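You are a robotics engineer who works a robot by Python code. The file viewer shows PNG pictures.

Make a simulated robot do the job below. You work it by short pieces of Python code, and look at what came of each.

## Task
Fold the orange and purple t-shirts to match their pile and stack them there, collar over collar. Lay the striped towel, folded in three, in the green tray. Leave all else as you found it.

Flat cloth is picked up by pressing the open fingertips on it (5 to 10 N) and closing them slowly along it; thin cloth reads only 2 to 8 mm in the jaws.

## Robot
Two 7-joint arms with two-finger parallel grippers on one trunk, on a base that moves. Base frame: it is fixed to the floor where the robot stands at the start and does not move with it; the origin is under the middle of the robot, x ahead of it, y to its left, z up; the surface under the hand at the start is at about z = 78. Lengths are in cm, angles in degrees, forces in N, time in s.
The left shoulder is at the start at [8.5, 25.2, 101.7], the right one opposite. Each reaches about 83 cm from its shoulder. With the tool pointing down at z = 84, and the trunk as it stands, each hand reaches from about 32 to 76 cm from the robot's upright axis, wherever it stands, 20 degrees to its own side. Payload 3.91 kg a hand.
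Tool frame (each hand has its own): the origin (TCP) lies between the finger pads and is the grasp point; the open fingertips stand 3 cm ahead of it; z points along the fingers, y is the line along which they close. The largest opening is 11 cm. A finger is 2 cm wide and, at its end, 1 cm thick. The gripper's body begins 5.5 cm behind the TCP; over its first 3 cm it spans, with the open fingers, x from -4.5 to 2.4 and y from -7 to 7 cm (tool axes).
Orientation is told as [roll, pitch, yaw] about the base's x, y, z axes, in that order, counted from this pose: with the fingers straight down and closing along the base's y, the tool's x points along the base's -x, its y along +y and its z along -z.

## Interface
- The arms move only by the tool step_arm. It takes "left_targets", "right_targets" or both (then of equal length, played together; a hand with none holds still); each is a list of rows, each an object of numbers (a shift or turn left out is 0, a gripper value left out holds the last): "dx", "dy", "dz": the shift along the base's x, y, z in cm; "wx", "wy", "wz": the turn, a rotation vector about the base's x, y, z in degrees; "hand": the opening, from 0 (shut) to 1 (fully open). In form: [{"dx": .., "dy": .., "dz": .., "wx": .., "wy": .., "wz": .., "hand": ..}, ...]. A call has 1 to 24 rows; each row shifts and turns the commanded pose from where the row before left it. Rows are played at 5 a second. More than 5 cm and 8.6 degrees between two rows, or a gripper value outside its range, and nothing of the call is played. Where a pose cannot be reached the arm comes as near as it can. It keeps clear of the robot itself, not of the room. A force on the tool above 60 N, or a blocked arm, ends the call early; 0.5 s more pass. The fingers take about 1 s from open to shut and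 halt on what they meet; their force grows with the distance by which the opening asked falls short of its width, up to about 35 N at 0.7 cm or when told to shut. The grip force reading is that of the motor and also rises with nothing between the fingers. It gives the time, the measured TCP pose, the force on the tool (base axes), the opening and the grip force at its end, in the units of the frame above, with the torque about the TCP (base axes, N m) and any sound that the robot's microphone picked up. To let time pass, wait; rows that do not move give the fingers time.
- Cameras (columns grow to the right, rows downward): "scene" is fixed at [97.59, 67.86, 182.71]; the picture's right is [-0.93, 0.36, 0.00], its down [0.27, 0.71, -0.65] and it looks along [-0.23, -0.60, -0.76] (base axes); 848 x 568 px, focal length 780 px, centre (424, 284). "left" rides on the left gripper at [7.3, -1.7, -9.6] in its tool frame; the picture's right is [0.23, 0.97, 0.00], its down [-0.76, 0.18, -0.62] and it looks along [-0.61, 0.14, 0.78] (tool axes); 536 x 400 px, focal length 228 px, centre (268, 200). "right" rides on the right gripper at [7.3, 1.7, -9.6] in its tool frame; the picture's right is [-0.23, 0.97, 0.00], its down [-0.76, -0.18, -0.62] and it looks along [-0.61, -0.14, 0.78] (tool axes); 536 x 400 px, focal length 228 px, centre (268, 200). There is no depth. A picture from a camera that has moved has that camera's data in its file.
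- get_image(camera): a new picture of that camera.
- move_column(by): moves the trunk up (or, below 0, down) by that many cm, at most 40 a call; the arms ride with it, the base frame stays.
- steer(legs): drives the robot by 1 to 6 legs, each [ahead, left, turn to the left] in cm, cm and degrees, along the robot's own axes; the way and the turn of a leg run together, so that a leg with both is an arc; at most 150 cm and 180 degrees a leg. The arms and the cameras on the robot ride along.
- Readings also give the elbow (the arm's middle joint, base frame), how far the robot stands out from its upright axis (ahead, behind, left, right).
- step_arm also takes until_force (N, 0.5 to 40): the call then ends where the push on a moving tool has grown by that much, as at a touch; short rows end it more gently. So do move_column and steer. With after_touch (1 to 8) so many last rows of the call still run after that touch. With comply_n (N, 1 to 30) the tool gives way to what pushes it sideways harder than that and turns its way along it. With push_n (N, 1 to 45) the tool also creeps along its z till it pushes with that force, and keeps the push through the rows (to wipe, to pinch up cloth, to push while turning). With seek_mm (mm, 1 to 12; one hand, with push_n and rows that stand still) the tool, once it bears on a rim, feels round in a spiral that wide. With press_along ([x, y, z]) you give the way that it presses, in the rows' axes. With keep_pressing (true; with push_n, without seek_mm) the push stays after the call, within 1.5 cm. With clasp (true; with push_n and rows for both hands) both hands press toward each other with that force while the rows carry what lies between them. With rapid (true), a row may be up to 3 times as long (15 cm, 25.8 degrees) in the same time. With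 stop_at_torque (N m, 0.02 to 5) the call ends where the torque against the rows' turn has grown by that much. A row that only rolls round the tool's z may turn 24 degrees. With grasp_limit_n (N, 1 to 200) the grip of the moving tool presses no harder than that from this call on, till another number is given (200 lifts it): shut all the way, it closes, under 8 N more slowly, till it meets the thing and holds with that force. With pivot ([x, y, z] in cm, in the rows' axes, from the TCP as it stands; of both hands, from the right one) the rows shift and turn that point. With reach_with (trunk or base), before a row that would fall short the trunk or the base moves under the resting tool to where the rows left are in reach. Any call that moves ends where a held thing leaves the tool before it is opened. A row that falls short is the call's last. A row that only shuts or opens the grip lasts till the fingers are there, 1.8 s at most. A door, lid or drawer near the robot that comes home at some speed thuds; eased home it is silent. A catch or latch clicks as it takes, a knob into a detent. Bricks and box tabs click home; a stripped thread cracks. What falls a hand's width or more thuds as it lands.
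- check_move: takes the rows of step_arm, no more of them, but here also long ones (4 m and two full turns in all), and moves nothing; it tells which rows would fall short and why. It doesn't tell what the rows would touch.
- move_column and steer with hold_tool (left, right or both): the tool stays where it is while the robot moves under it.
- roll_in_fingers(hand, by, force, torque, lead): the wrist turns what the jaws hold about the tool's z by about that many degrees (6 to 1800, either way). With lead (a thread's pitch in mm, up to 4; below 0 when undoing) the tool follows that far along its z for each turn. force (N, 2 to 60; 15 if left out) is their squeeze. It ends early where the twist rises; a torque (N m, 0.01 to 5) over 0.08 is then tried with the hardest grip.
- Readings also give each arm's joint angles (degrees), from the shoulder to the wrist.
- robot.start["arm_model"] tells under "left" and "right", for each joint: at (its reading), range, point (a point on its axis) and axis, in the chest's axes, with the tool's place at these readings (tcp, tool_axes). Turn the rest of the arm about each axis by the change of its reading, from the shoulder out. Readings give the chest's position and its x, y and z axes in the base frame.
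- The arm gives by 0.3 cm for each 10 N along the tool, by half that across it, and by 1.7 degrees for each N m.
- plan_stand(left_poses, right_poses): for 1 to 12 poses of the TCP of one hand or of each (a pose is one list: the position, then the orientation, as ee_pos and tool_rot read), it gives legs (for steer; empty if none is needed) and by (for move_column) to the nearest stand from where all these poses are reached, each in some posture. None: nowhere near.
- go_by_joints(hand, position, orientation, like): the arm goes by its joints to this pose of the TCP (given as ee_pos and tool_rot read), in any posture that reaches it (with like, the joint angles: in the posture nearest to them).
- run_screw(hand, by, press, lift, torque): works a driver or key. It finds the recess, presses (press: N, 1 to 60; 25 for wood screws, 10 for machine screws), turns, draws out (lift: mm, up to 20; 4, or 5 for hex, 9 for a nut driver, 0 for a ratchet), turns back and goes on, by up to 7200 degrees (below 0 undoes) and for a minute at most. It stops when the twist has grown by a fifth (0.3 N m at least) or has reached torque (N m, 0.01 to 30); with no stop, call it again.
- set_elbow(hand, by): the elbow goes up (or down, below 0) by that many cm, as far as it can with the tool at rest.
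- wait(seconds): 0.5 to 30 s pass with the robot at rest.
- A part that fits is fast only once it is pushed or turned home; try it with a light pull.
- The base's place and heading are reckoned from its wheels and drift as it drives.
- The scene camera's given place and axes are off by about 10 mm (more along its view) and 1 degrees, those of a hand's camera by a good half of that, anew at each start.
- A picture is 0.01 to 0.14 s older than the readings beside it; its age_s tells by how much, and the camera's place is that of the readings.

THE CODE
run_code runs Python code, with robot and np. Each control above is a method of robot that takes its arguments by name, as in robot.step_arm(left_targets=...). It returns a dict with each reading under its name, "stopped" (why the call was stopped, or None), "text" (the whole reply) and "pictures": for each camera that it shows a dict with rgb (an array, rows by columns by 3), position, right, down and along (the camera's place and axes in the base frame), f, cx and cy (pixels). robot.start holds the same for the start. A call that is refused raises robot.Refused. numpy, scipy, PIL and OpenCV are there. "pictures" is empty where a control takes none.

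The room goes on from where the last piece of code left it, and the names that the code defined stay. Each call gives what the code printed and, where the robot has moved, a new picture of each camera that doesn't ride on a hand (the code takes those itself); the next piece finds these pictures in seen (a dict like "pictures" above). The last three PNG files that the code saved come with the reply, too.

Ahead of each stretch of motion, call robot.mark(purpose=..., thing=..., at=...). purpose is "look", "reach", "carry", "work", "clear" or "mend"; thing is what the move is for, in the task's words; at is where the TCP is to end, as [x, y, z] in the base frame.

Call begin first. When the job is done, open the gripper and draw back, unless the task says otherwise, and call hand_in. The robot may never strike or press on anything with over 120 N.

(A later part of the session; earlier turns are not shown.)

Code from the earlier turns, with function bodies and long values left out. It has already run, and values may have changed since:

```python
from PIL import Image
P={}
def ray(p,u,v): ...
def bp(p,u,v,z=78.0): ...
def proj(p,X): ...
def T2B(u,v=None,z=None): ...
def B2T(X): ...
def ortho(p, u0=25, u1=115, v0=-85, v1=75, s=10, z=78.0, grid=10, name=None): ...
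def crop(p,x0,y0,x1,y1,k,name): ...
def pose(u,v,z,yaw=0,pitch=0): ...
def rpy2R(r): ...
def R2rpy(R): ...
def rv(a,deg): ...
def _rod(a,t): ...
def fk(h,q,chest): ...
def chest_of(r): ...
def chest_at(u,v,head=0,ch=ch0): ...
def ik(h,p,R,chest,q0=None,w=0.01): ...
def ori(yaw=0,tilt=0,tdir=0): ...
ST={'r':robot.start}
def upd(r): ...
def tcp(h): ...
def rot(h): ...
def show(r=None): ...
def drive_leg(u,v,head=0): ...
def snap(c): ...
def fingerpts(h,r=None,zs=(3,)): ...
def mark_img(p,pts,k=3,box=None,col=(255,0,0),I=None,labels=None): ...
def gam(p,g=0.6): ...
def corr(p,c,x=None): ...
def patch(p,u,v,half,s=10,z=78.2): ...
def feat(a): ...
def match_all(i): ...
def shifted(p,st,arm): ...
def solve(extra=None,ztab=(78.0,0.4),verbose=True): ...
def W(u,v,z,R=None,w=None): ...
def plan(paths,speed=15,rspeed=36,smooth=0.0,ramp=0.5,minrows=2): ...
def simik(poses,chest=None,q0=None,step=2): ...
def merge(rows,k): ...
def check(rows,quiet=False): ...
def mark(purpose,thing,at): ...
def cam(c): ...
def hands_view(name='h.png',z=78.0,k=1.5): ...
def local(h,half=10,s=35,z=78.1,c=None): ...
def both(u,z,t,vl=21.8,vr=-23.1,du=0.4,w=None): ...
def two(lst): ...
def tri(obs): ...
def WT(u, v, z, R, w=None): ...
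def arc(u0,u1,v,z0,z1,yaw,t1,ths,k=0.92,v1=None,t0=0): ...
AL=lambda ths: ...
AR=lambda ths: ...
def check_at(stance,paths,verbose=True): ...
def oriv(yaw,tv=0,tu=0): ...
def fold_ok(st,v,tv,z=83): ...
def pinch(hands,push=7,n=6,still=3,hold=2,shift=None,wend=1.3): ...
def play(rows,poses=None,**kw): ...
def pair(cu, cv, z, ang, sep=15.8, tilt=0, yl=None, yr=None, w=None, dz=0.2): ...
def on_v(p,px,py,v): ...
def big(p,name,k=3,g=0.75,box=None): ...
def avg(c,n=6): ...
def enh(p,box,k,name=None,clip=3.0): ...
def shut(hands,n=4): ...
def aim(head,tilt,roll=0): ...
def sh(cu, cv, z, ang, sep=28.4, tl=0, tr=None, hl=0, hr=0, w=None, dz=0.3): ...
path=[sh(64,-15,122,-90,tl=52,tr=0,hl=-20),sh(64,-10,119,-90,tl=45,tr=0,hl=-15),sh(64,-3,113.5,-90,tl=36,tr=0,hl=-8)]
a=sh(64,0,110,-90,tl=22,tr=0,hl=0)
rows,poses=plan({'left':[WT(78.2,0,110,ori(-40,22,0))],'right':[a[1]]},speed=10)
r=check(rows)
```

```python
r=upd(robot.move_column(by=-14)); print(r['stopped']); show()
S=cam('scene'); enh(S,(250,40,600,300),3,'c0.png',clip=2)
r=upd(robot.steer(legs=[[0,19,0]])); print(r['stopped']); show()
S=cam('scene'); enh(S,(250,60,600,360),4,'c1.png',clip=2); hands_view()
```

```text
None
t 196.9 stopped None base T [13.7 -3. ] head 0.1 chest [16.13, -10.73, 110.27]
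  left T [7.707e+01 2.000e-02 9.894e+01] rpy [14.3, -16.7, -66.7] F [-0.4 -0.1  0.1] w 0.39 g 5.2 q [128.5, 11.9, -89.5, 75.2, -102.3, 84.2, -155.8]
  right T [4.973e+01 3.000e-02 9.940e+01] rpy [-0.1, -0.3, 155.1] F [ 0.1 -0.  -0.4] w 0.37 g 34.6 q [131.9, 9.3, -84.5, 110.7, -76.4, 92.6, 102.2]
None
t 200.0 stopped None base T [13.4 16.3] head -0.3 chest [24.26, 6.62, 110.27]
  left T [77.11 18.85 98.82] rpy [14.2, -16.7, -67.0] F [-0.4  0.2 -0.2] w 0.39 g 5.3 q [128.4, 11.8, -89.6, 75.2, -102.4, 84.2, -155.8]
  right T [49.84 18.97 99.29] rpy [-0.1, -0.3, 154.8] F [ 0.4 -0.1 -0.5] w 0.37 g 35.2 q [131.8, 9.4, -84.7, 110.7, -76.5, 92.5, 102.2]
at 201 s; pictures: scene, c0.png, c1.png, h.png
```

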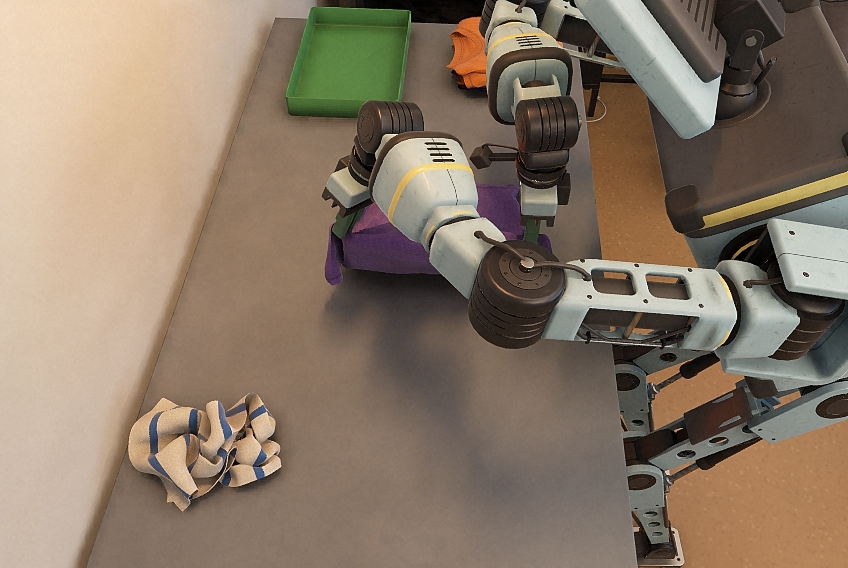

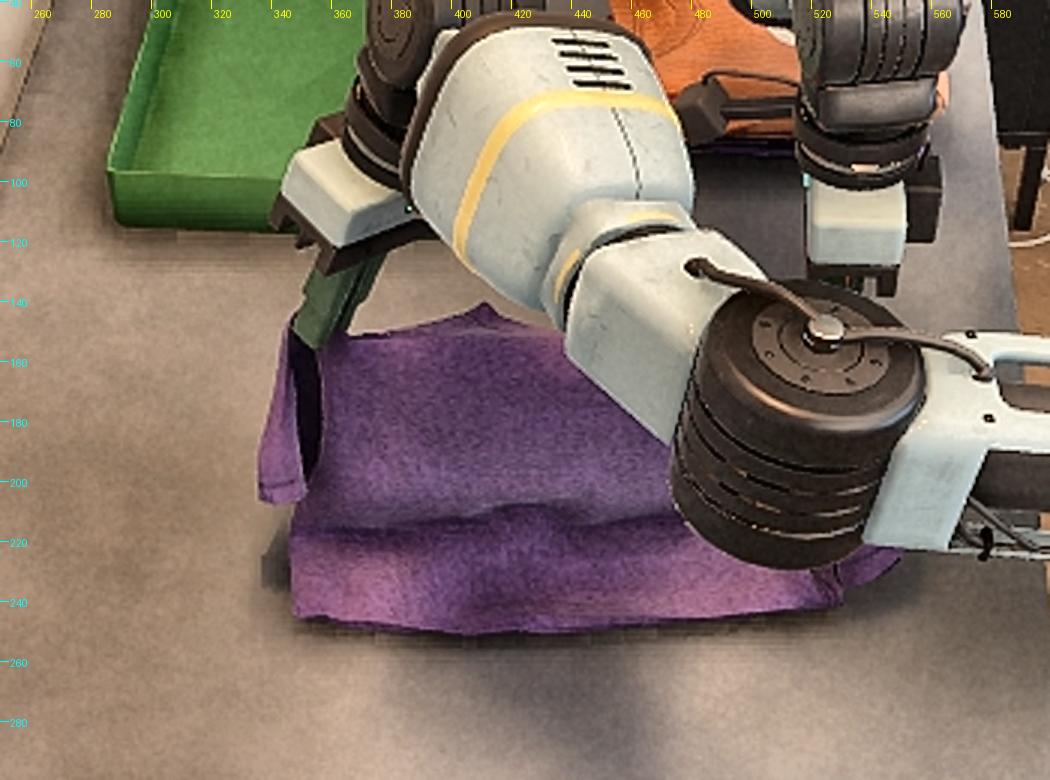

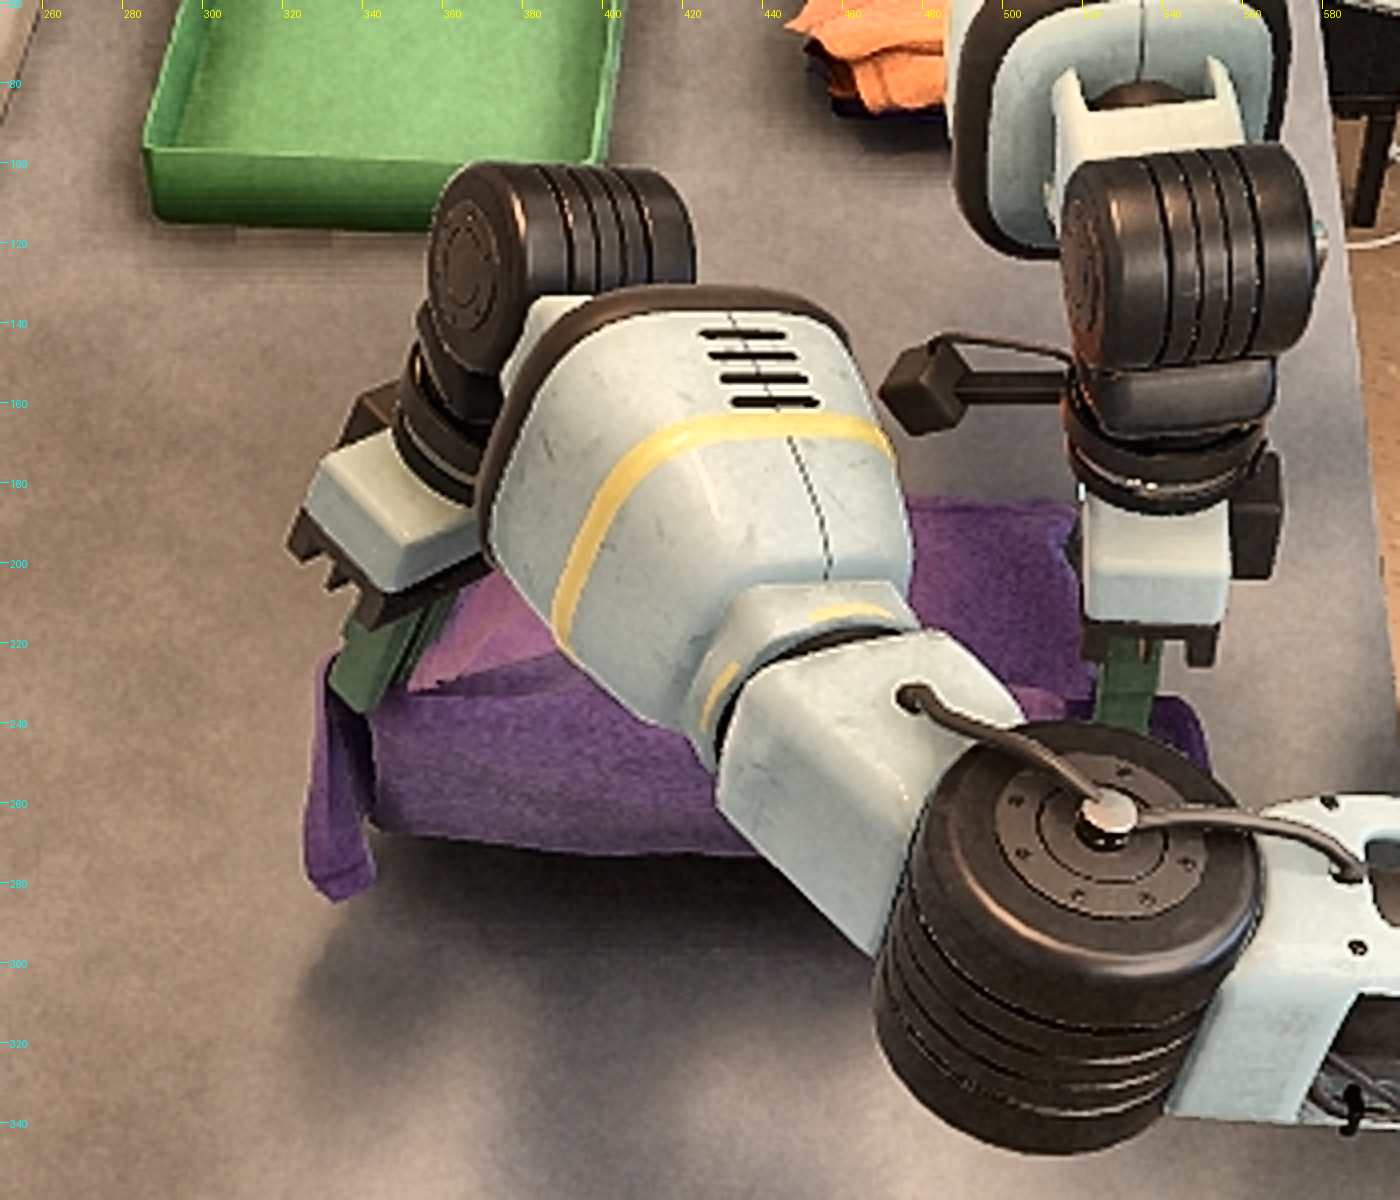

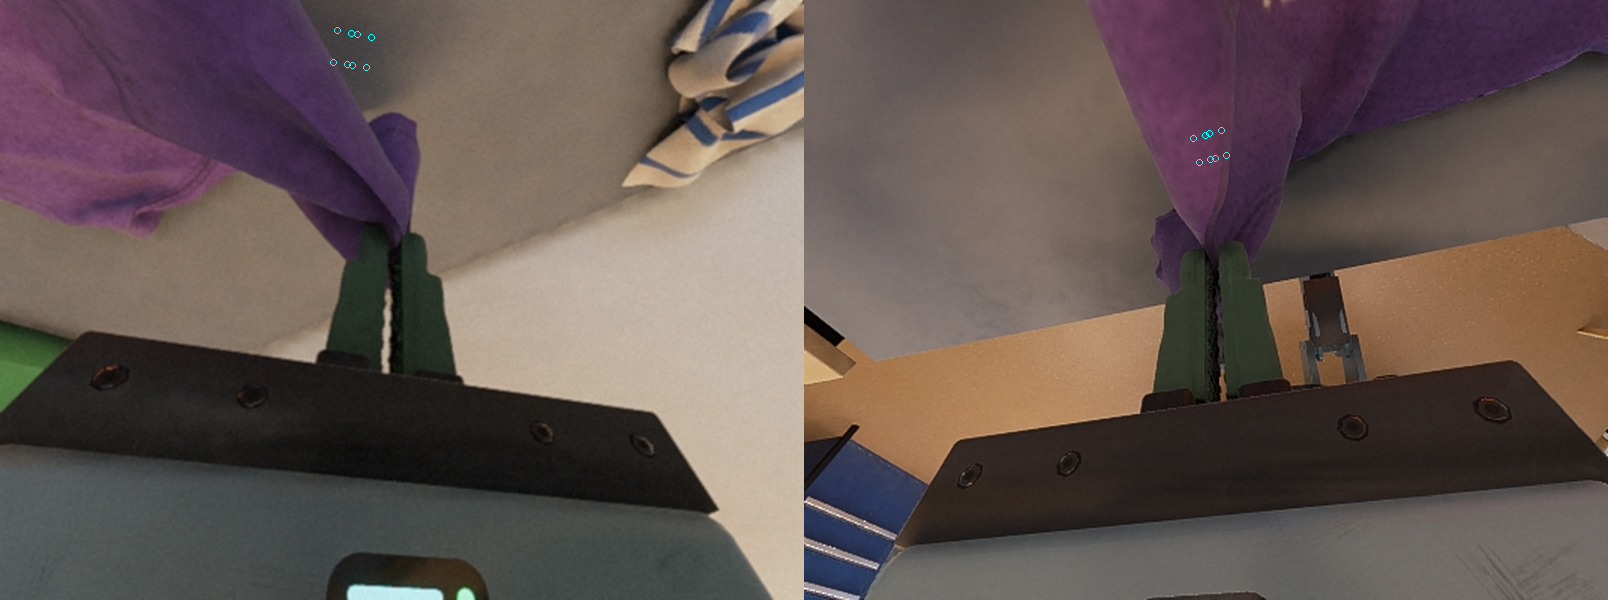

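```python
print('hem',B2T(bp(S,500,185,78.5)).round(1))
CH8=chest_of(ST['r'])
for v,tv in((35,0),(34,-10),(33,-20),(31,-20),(33,0)):
    path={'left':[WT(78.2,26,90,ori(-25,12,0)),WT(78.2,v,80,oriv(0,tv))],'right':[WT(49.8,26,90.3,oriv(-180,0)),WT(49.8,v,80.3,oriv(-180,tv))]}
    rows,poses=plan(path,speed=10,smooth=.15); print(v,tv,check(rows,True)['text'][:250])
```

```text
hem [ 52.  -11.7  78.5]
35 0 right hand would fall short: row 13 (row 13: the arm would meet the robot's body; short by 1.2 cm and 0.0 degrees; no clear posture reaches the last pose from here; it does with the base 7.1 cm ahead and 7.1 to the left; it does with the tool turned 
34 -10 right hand would fall short: row 10, 12, 13, 14 (row 10: the arm would meet the robot's body; short by 0.9 cm and 1.0 degrees; no clear posture reaches the last pose from here; it does with the base 7.1 cm ahead and 7.1 to the left; it does with the 
33 -20 right hand would fall short: row 10, 11, 12, 13, 14 (row 10: the arm would meet the robot's body; short by 1.0 cm and 2.0 degrees; no clear posture reaches the last pose from here; it does with the base 0.0 cm ahead and 10.0 to the left; it does with
31 -20 right hand would fall short: row 10, 11, 12, 13, 14 (row 10: the arm would meet the robot's body; short by 0.9 cm and 2.0 degrees; no clear posture reaches the last pose from here; it does with the base 7.1 cm ahead and 7.1 to the left; it does with 
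33 0 every row is in reach
at 202 s; pictures: scene
```

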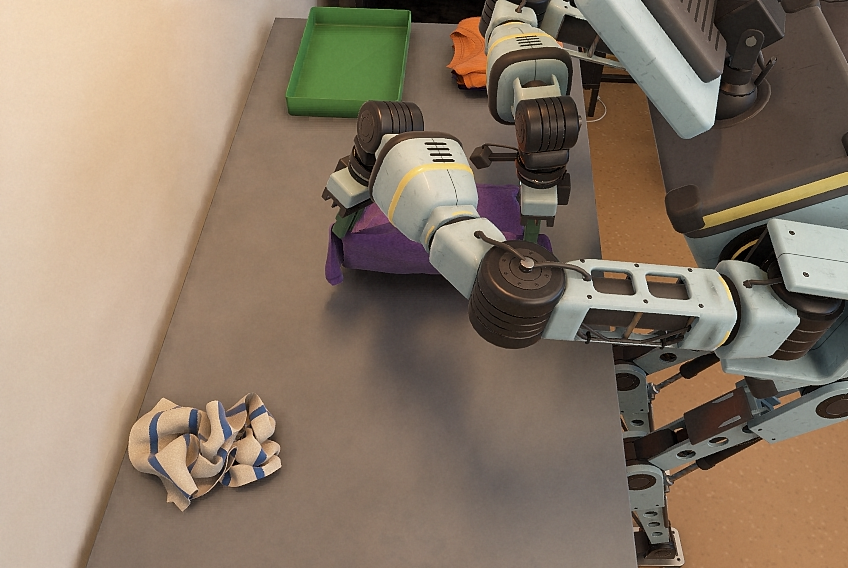

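```python
path={'left':[WT(78.2,26,90.5,ori(-35,12,0)),WT(78.3,30.5,84.5,ori(-20,3,0)),WT(78.4,33,80,oriv(0,0))],'right':[WT(49.8,26,90.8,oriv(-165,0)),WT(49.7,30.5,84.8,oriv(-168,0)),WT(49.6,33,80.3,oriv(-180,0))]}
rows,poses=plan(path,speed=10,smooth=.15); r=check(rows)
if 'every row' in r['text']:
    play(rows,poses); show()
    S=cam('scene'); enh(S,(260,150,620,420),4,'c1.png',clip=2); hands_view()
```

```text
check(k=1): every row is in reach
t 205.2 stopped None base T [13.4 16.4] head -0.3 chest [24.26, 6.6, 110.25]
  left T [78.45 32.93 82.94] rpy [-0.1, 0.3, -24.9] F [-0.4  0.1 -0.1] w 0.39 g 4.6 q [113.3, 20.6, -90.4, 59.7, -94.0, 84.3, -140.3]
  right T [49.63 32.99 83.23] rpy [0.1, -0.2, 155.4] F [ 0.3  0.  -0.4] w 0.39 g 34.7 q [115.9, -15.4, -98.3, 84.4, -93.4, 82.6, 99.8]
at 206 s; pictures: scene, c1.png, h.png
```

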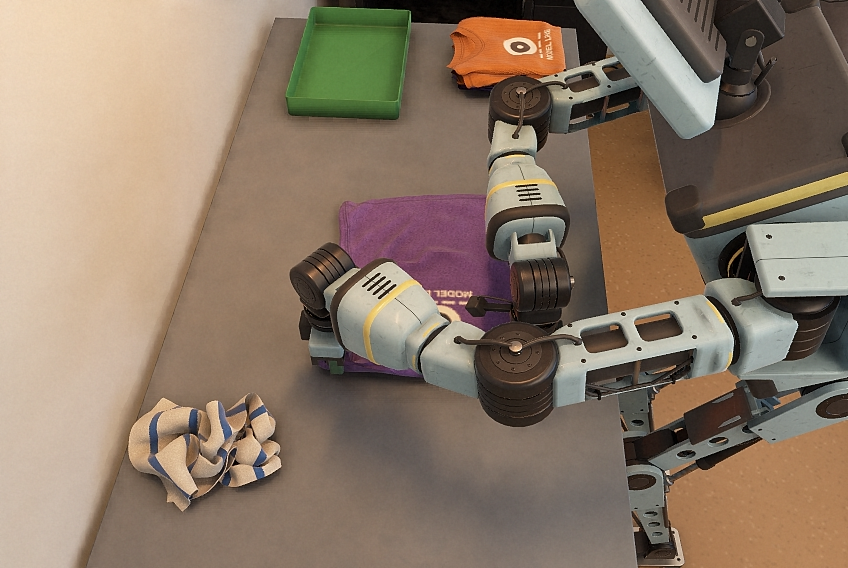

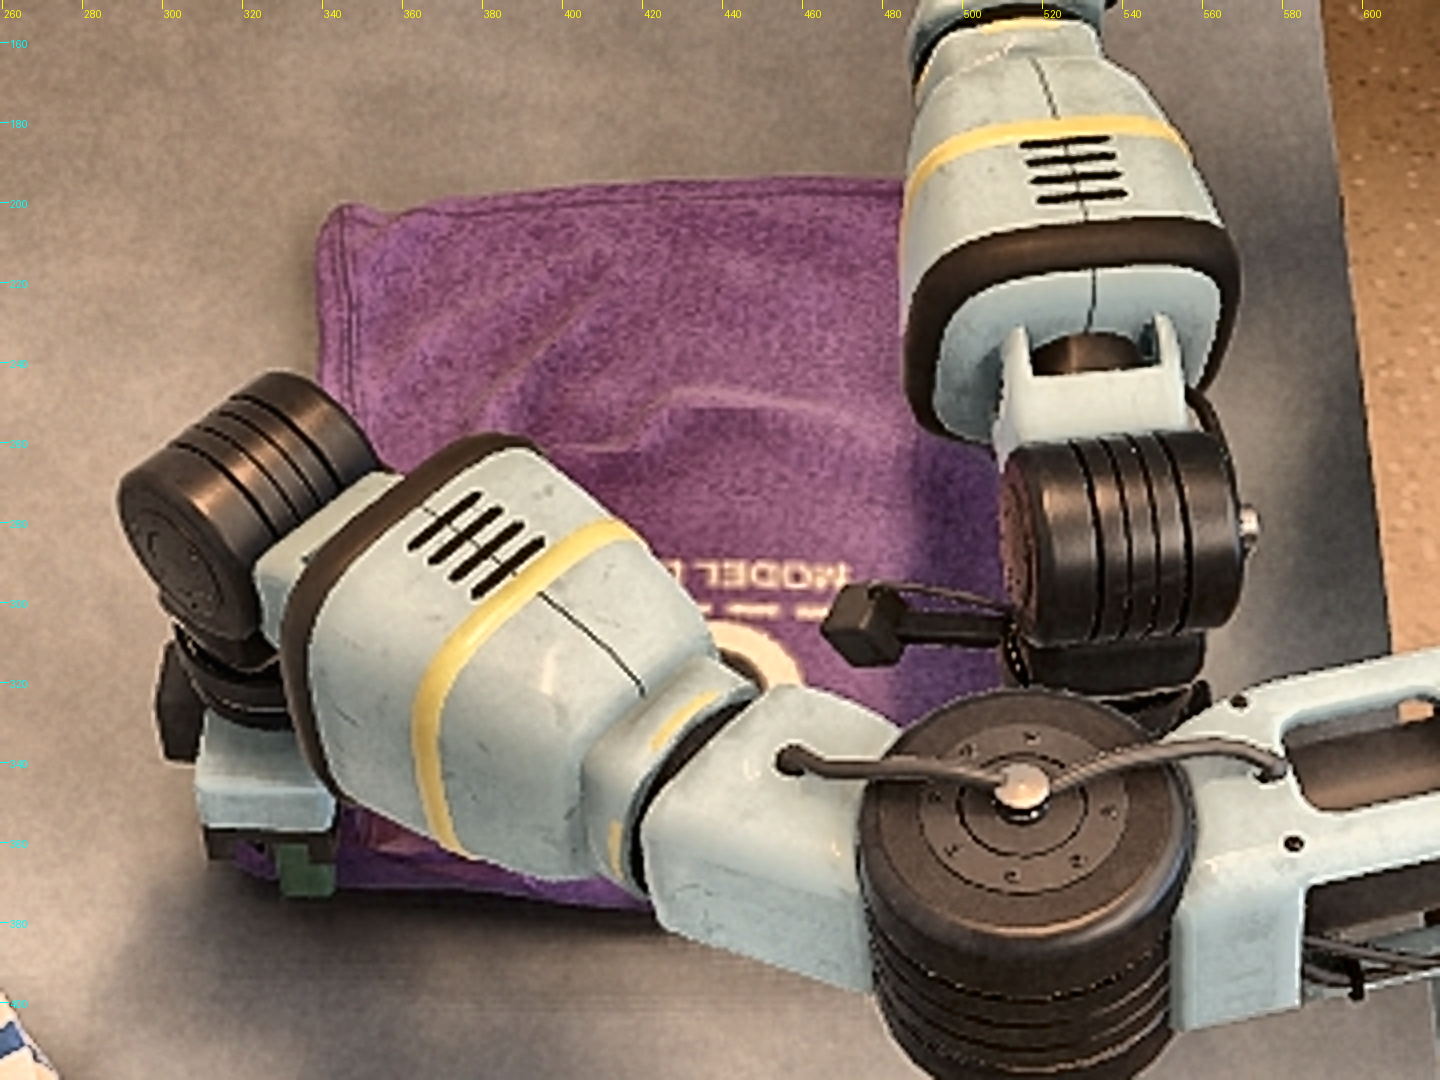

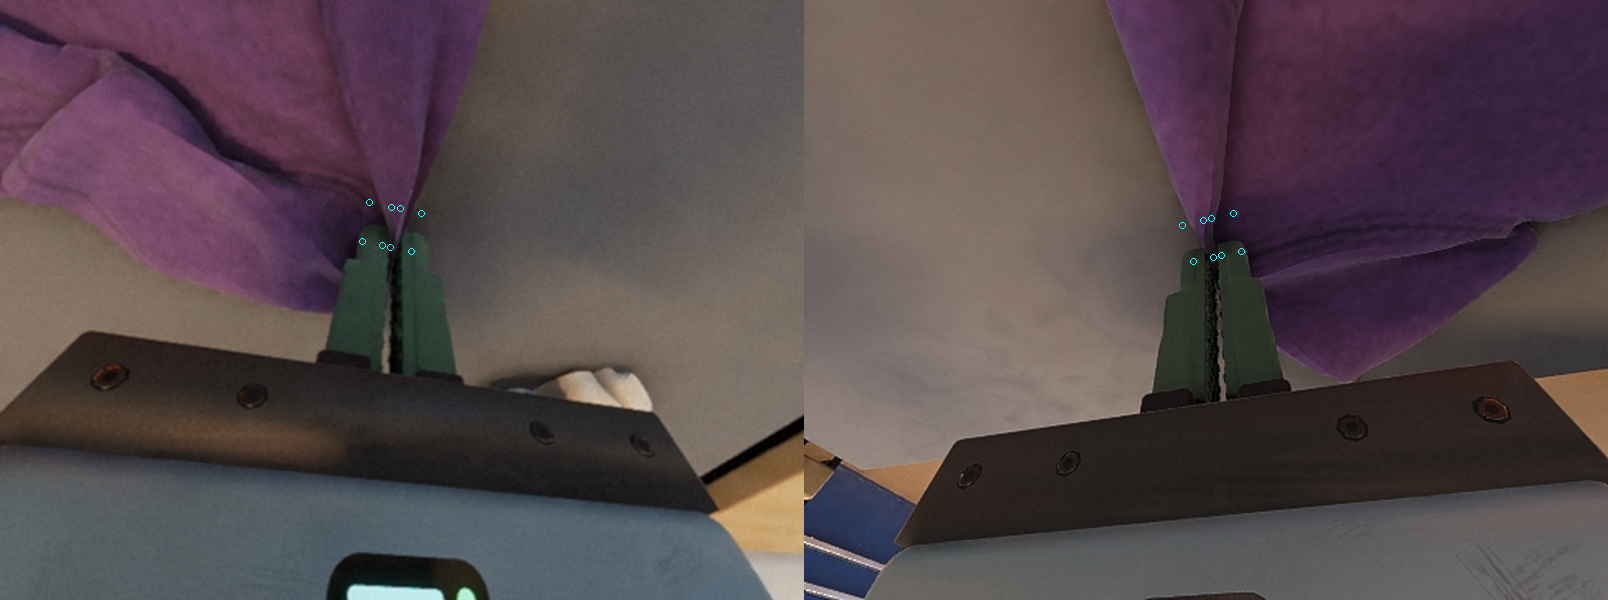

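```python
mark('clear','purple t-shirt',T2B(74,37,92))
path={'left':[WT(78.4,33.5,80.2,oriv(0,0),3),WT(78.4,36,82,oriv(0,0),3.5),WT(77,37,88,ori(20),4),WT(75,38,91,ori(90),4)],
      'right':[WT(49.6,33,80.5,oriv(-180,0),3),WT(49.6,33.3,82.5,oriv(-180,0),3.5),WT(52,27,89,ori(-165),4),WT(73,-6,89,ori(-90),4)]}
rows,poses=plan(path,speed=[8,8,14,22],smooth=.12,rspeed=40); simik(poses,step=3); r=check(rows)
if 'every row' in r['text']:
    play(rows,poses); show()
    S=cam('scene'); hands_view()
    a=np.array(ortho(gam(S),34,94,-16,46,s=14,z=78.5,grid=5)); b=np.array(ortho(gam(corr(P['left'],'left')),34,94,20,46,s=14,z=78.5,grid=5)); c=np.array(ortho(gam(corr(P['right'],'right')),34,94,-16,10,s=14,z=78.7,grid=5))
    Image.fromarray(np.hstack([a,b,c])).save('o0.png')
```

```text
left rows 19 end q [123.  33. -87.  76. -89.  95. -47.] elbow [ 51.  57. 111.] bad []
right rows 19 end q [122.  36. -90.  82. -88.  91. -44.] elbow [ 50. -26. 110.] bad []
check(k=1): every row is in reach
t 209.8 stopped None base T [13.4 16.4] head -0.3 chest [24.23, 6.64, 110.36]
  left T [75.02 38.02 94.04] rpy [-0.1, -0.2, 65.2] F [ 0.   0.  -0.2] w 3.99 g 0.0 q [122.2, 32.9, -86.7, 75.9, -89.7, 94.7, -46.6]
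  right T [72.9  -6.03 92.03] rpy [-0.2, 0.0, -115.3] F [-0.4  0.  -0.7] w 3.97 g 0.0 q [121.2, 35.5, -88.5, 81.9, -89.4, 92.2, -43.5]
at 210 s; pictures: scene, h.png, o0.png
```

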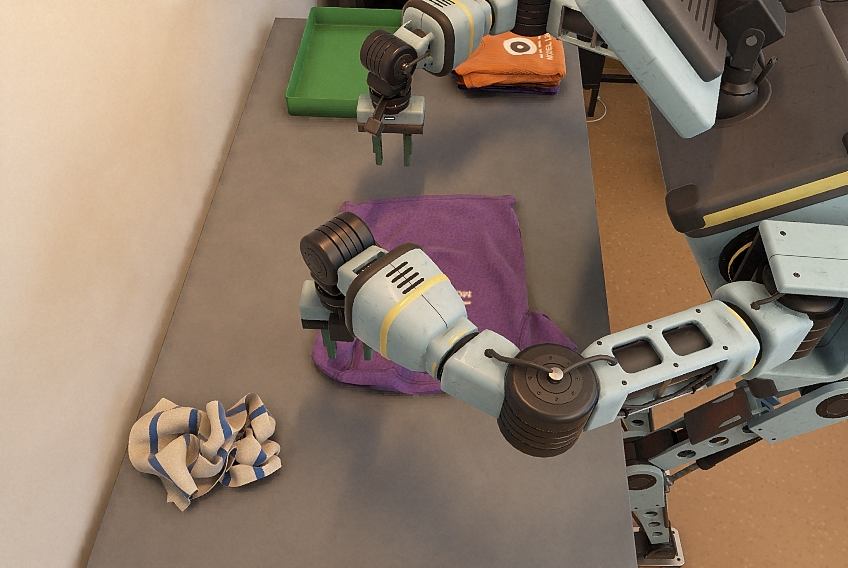

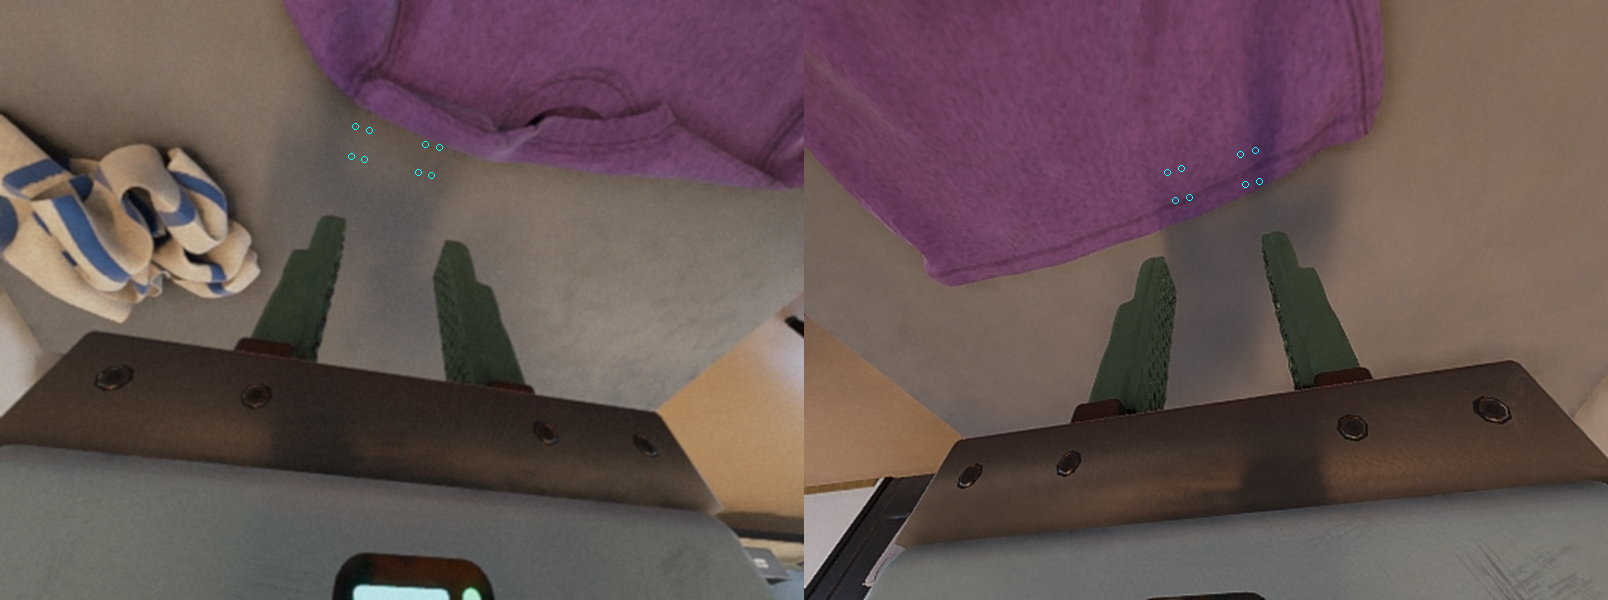

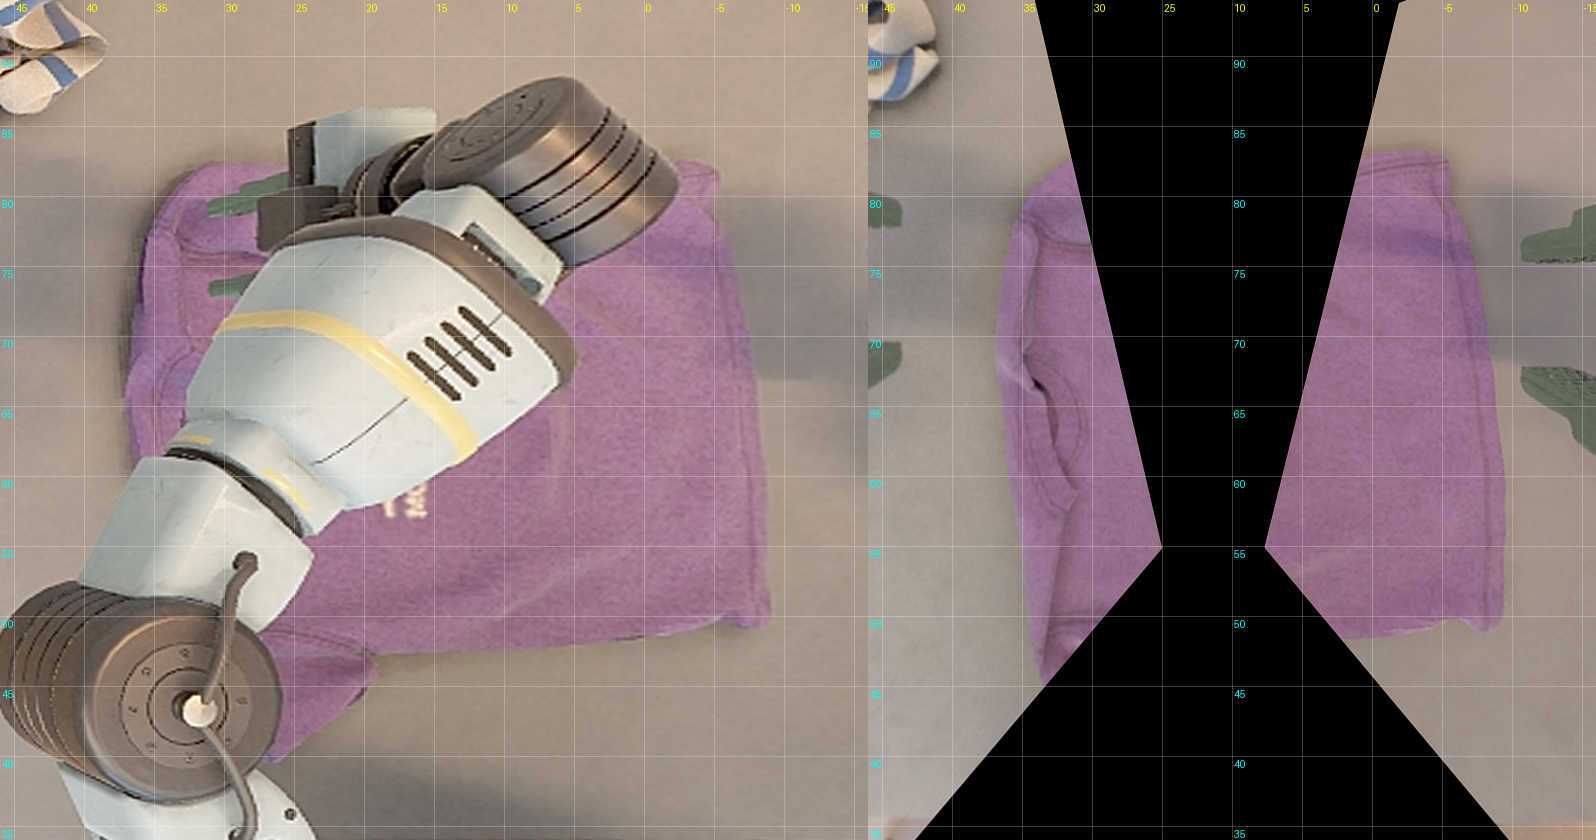

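```python
L=corr(P['left'],'left'); enh(L,(170,0,536,150),4,'l.png',clip=2.5)
enh(S,(300,320,460,410),8,'c1.png',clip=2.5)
Rr=corr(P['right'],'right'); enh(Rr,(60,0,420,210),4,'r.png',clip=2.5)
```

```text
at 210 s; pictures: l.png, c1.png, r.png
```

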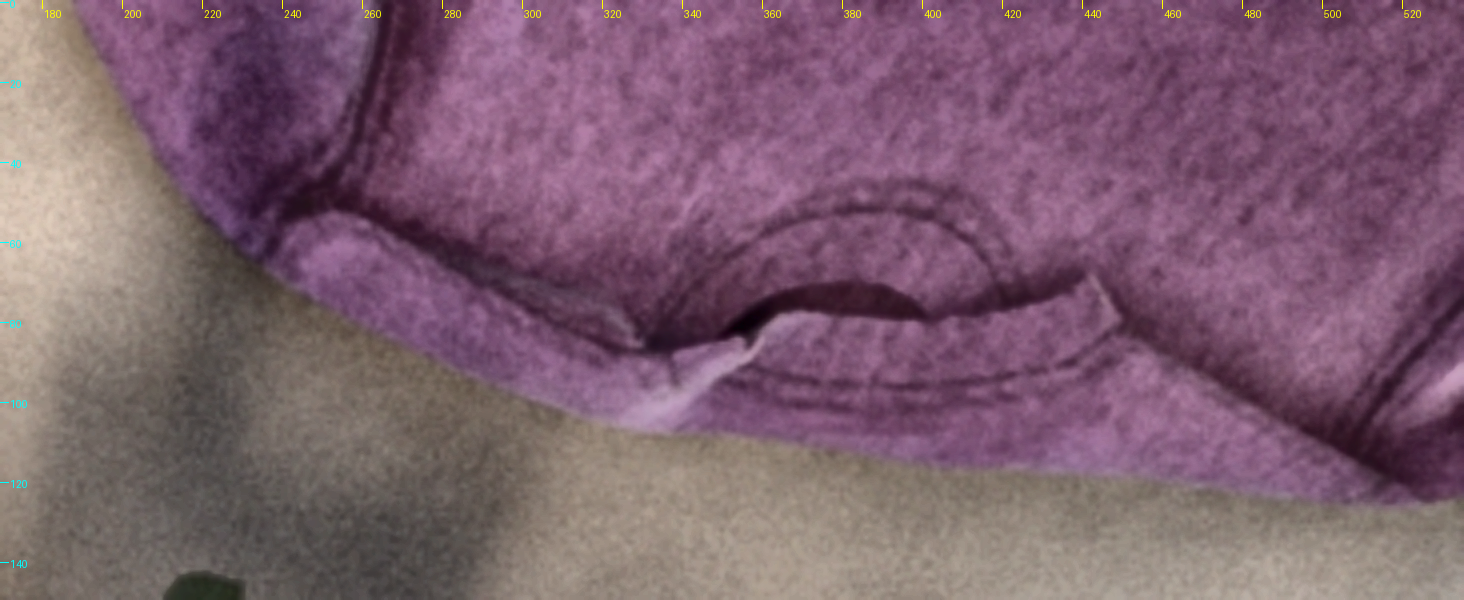

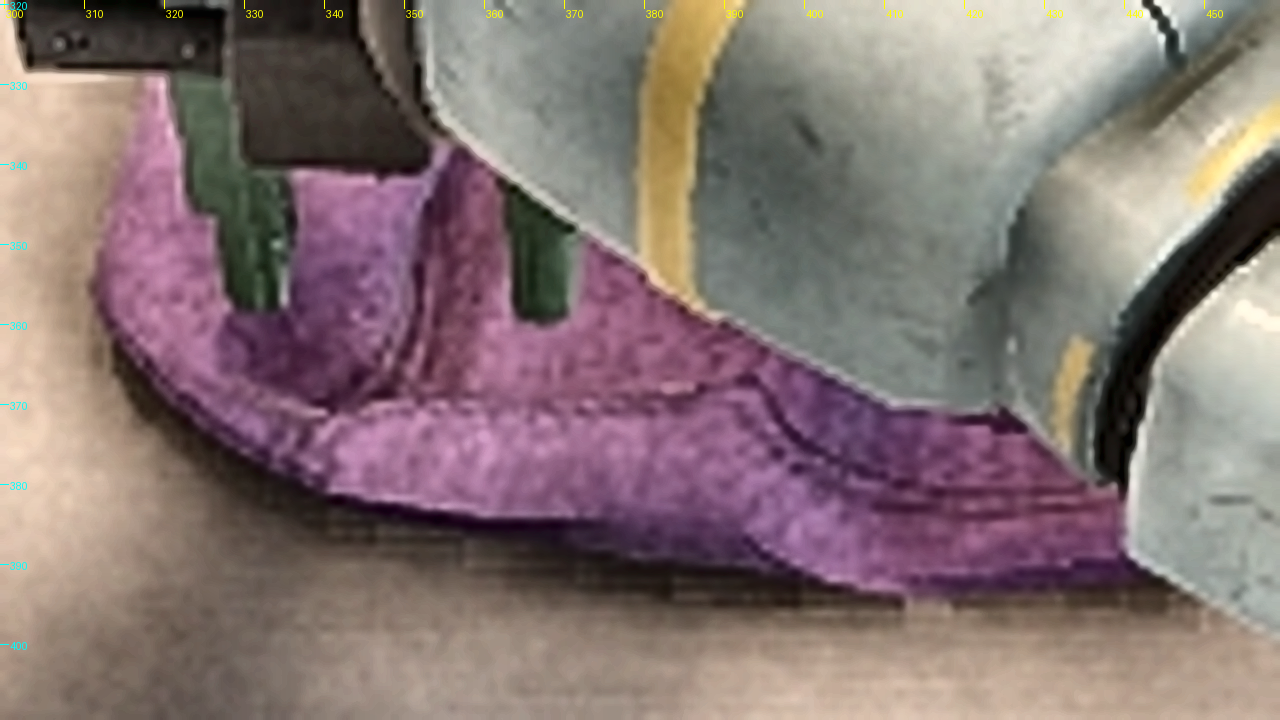

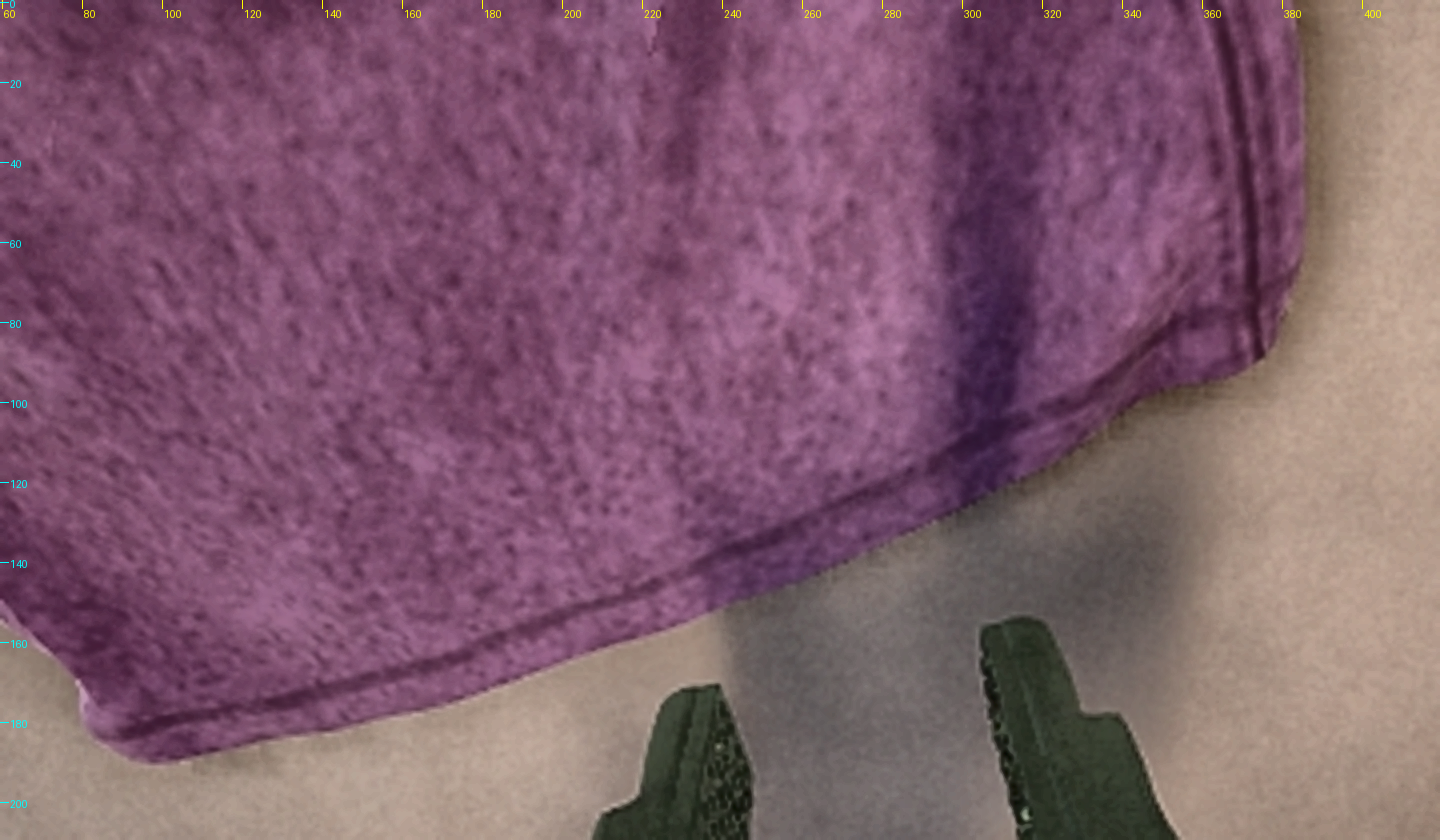

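```python
print('far tip',tri([(L,356,85),(S,393,367)]),'shoulder',tri([(L,243,52),(S,341,371)]),'band mid seam',tri([(L,388,96),(S,417,381)]))
mark('reach','purple t-shirt',T2B(73.4,-5.3,81.7))
rows,poses=plan({'right':[WT(73.4,-5.3,82,ori(-90),4.2),WT(73.4,-5.3,79.2,ori(-90),4.2)],'left':[WT(66,32,88,ori(90),7),WT(63.5,28.5,84,ori(90),7)]},speed=[13,8],ramp=.3)
simik(poses,step=3); r=check(rows)
if 'every row' in r['text']:
    play(rows,poses); show()
    r=pinch(['right'],n=7,push=7,still=4,hold=3); show(); hands_view(z=78.5)
    L2=cam('left'); enh(L2,(60,0,480,240),3,'l.png',clip=2.5)
```

```text
far tip (array([68.3, 34.1, 81.9]), array([0.61, 0.61])) shoulder (array([77.5, 33.9, 79.1]), array([0.31, 0.31])) band mid seam (array([64.3, 34.8, 79.9]), array([0.95, 0.95]))
right rows 10 end q [113.  33. -92.  79. -95.  83. -45.] elbow [ 50. -25. 105.] bad []
left rows 10 end q [115.  32. -90. 103. -94.  89. -19.] elbow [ 51.  57. 107.] bad []
check(k=1): every row is in reach
t 212.1 stopped None base T [13.4 16.4] head -0.3 chest [24.22, 6.6, 110.27]
  left T [63.5  28.55 86.99] rpy [0.4, -0.2, 65.2] F [ 0.   0.  -0.1] w 7.1 g 0.1 q [116.0, 32.3, -90.2, 103.0, -93.8, 88.7, -18.9]
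  right T [73.43 -5.24 82.18] rpy [0.3, -0.1, -115.0] F [-0.3  0.2  0. ] w 4.27 g 0.1 q [113.3, 33.2, -92.9, 78.8, -94.7, 82.1, -44.2]
t 221.1 stopped None base T [13.4 16.4] head -0.3 chest [24.17, 6.64, 110.27]
  left T [63.47 28.57 87.03] rpy [0.4, -0.2, 65.2] F [ 0.2  0.1 -0.1] w 7.1 g 0.1 q [116.0, 32.4, -90.2, 102.9, -93.8, 88.7, -19.0]
  right T [73.45 -5.23 81.67] rpy [0.3, 0.4, -114.9] F [-1.6  0.5  7.1] w 0.48 g 7.8 q [112.6, 33.2, -92.8, 78.3, -94.9, 81.4, -44.7]
at 221 s; pictures: scene, h.png, l.png
```

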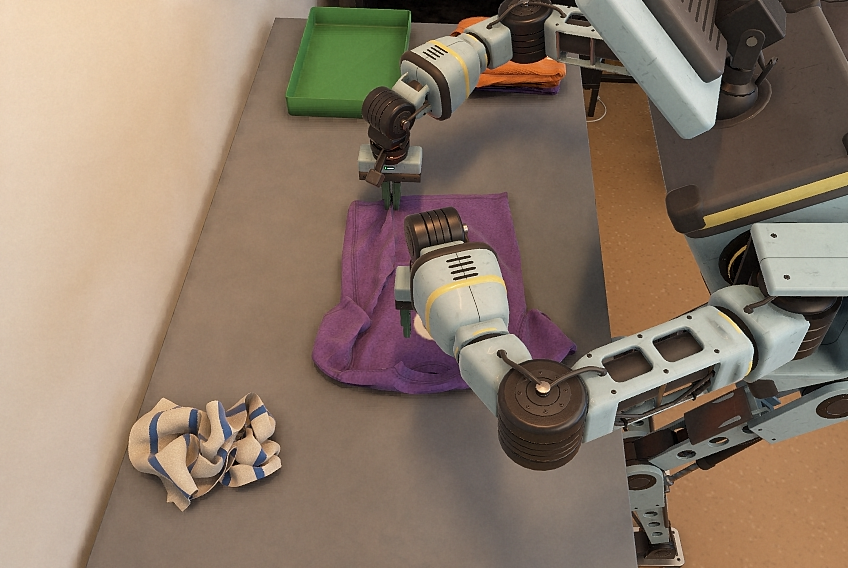

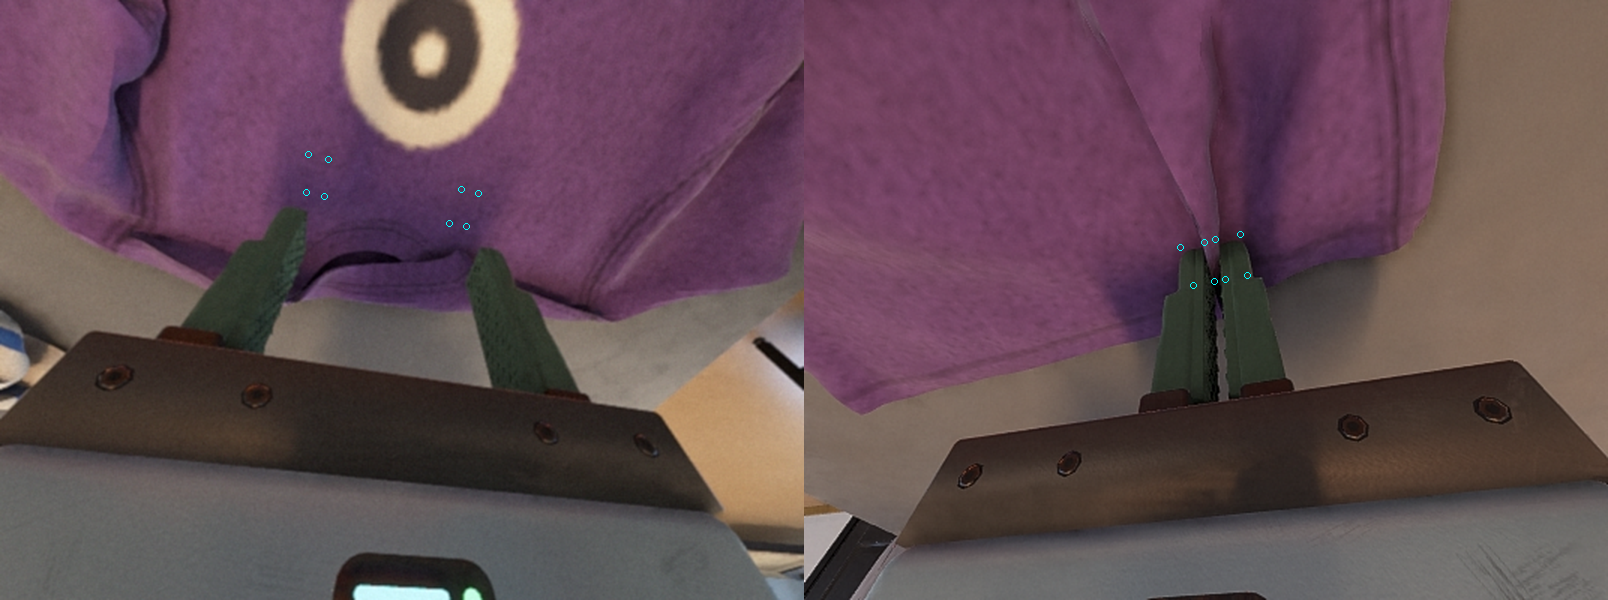

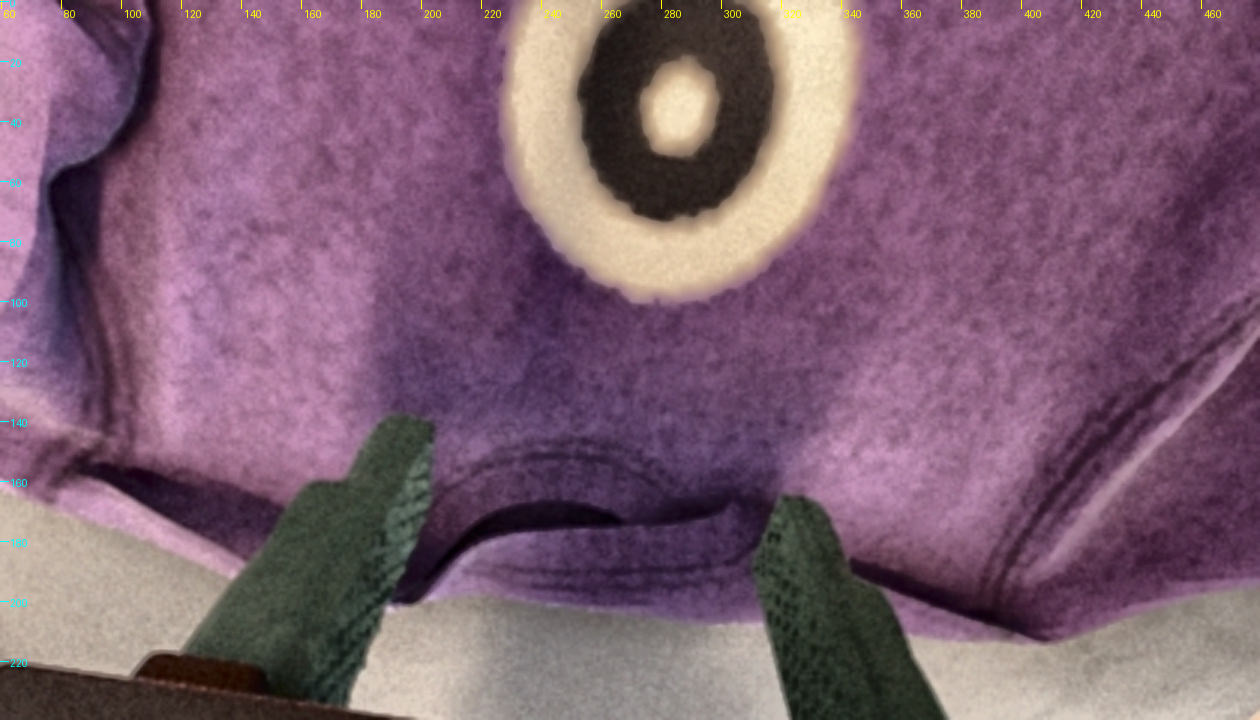

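```python
print('near tip',tri([(L,442,69),(L2,303,168)]),'neck',tri([(L,391,52),(L2,250,151)]),'mid edge',tri([(L,400,79),(L2,266,174)]))
mark('work','purple t-shirt',T2B(64,41,84))
rows,poses=plan({'left':[WT(63.8,28.8,79.1,ori(90),7),WT(63.8,34,79.1,ori(90)),WT(63.8,39,80.0,ori(90)),WT(63.8,42,81,ori(90)),WT(68,41,86,ori(90),4)]},speed=[8,6,6,7,10],ramp=.3)
simik(poses,step=3); r=check(rows)
if 'every row' in r['text']:
    play(rows,poses); show(); hands_view(z=78.5)
    L2=cam('left'); S=cam('scene'); ortho(gam(L2),44,86,26,48,s=24,z=78.6,grid=2,name='o0.png')
```

```text
near tip (array([59.2, 31.1, 78.9]), array([0.01, 0.01])) neck (array([64.1, 31. , 77.8]), array([0.08, 0.08])) mid edge (array([62.2, 32.8, 78.3]), array([0.04, 0.04]))
left rows 19 end q [118.  46. -89.  97. -91.  89. -39.] elbow [ 46.  63. 108.] bad []
check(k=1): every row is in reach
t 225.3 stopped None base T [13.4 16.4] head -0.3 chest [24.2, 6.65, 110.19]
  left T [68.02 40.97 89.04] rpy [-0.2, 0.2, 65.0] F [-0.  -0.1 -0.2] w 3.98 g 0.1 q [118.0, 46.0, -88.7, 97.0, -91.7, 89.6, -38.9]
  right T [73.45 -5.23 81.67] rpy [0.3, 0.3, -114.9] F [-1.2  0.3  7.3] w 0.48 g 7.2 q [112.7, 33.2, -92.7, 78.4, -94.8, 81.5, -44.6]
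at 225 s; pictures: scene, h.png, o0.png
```

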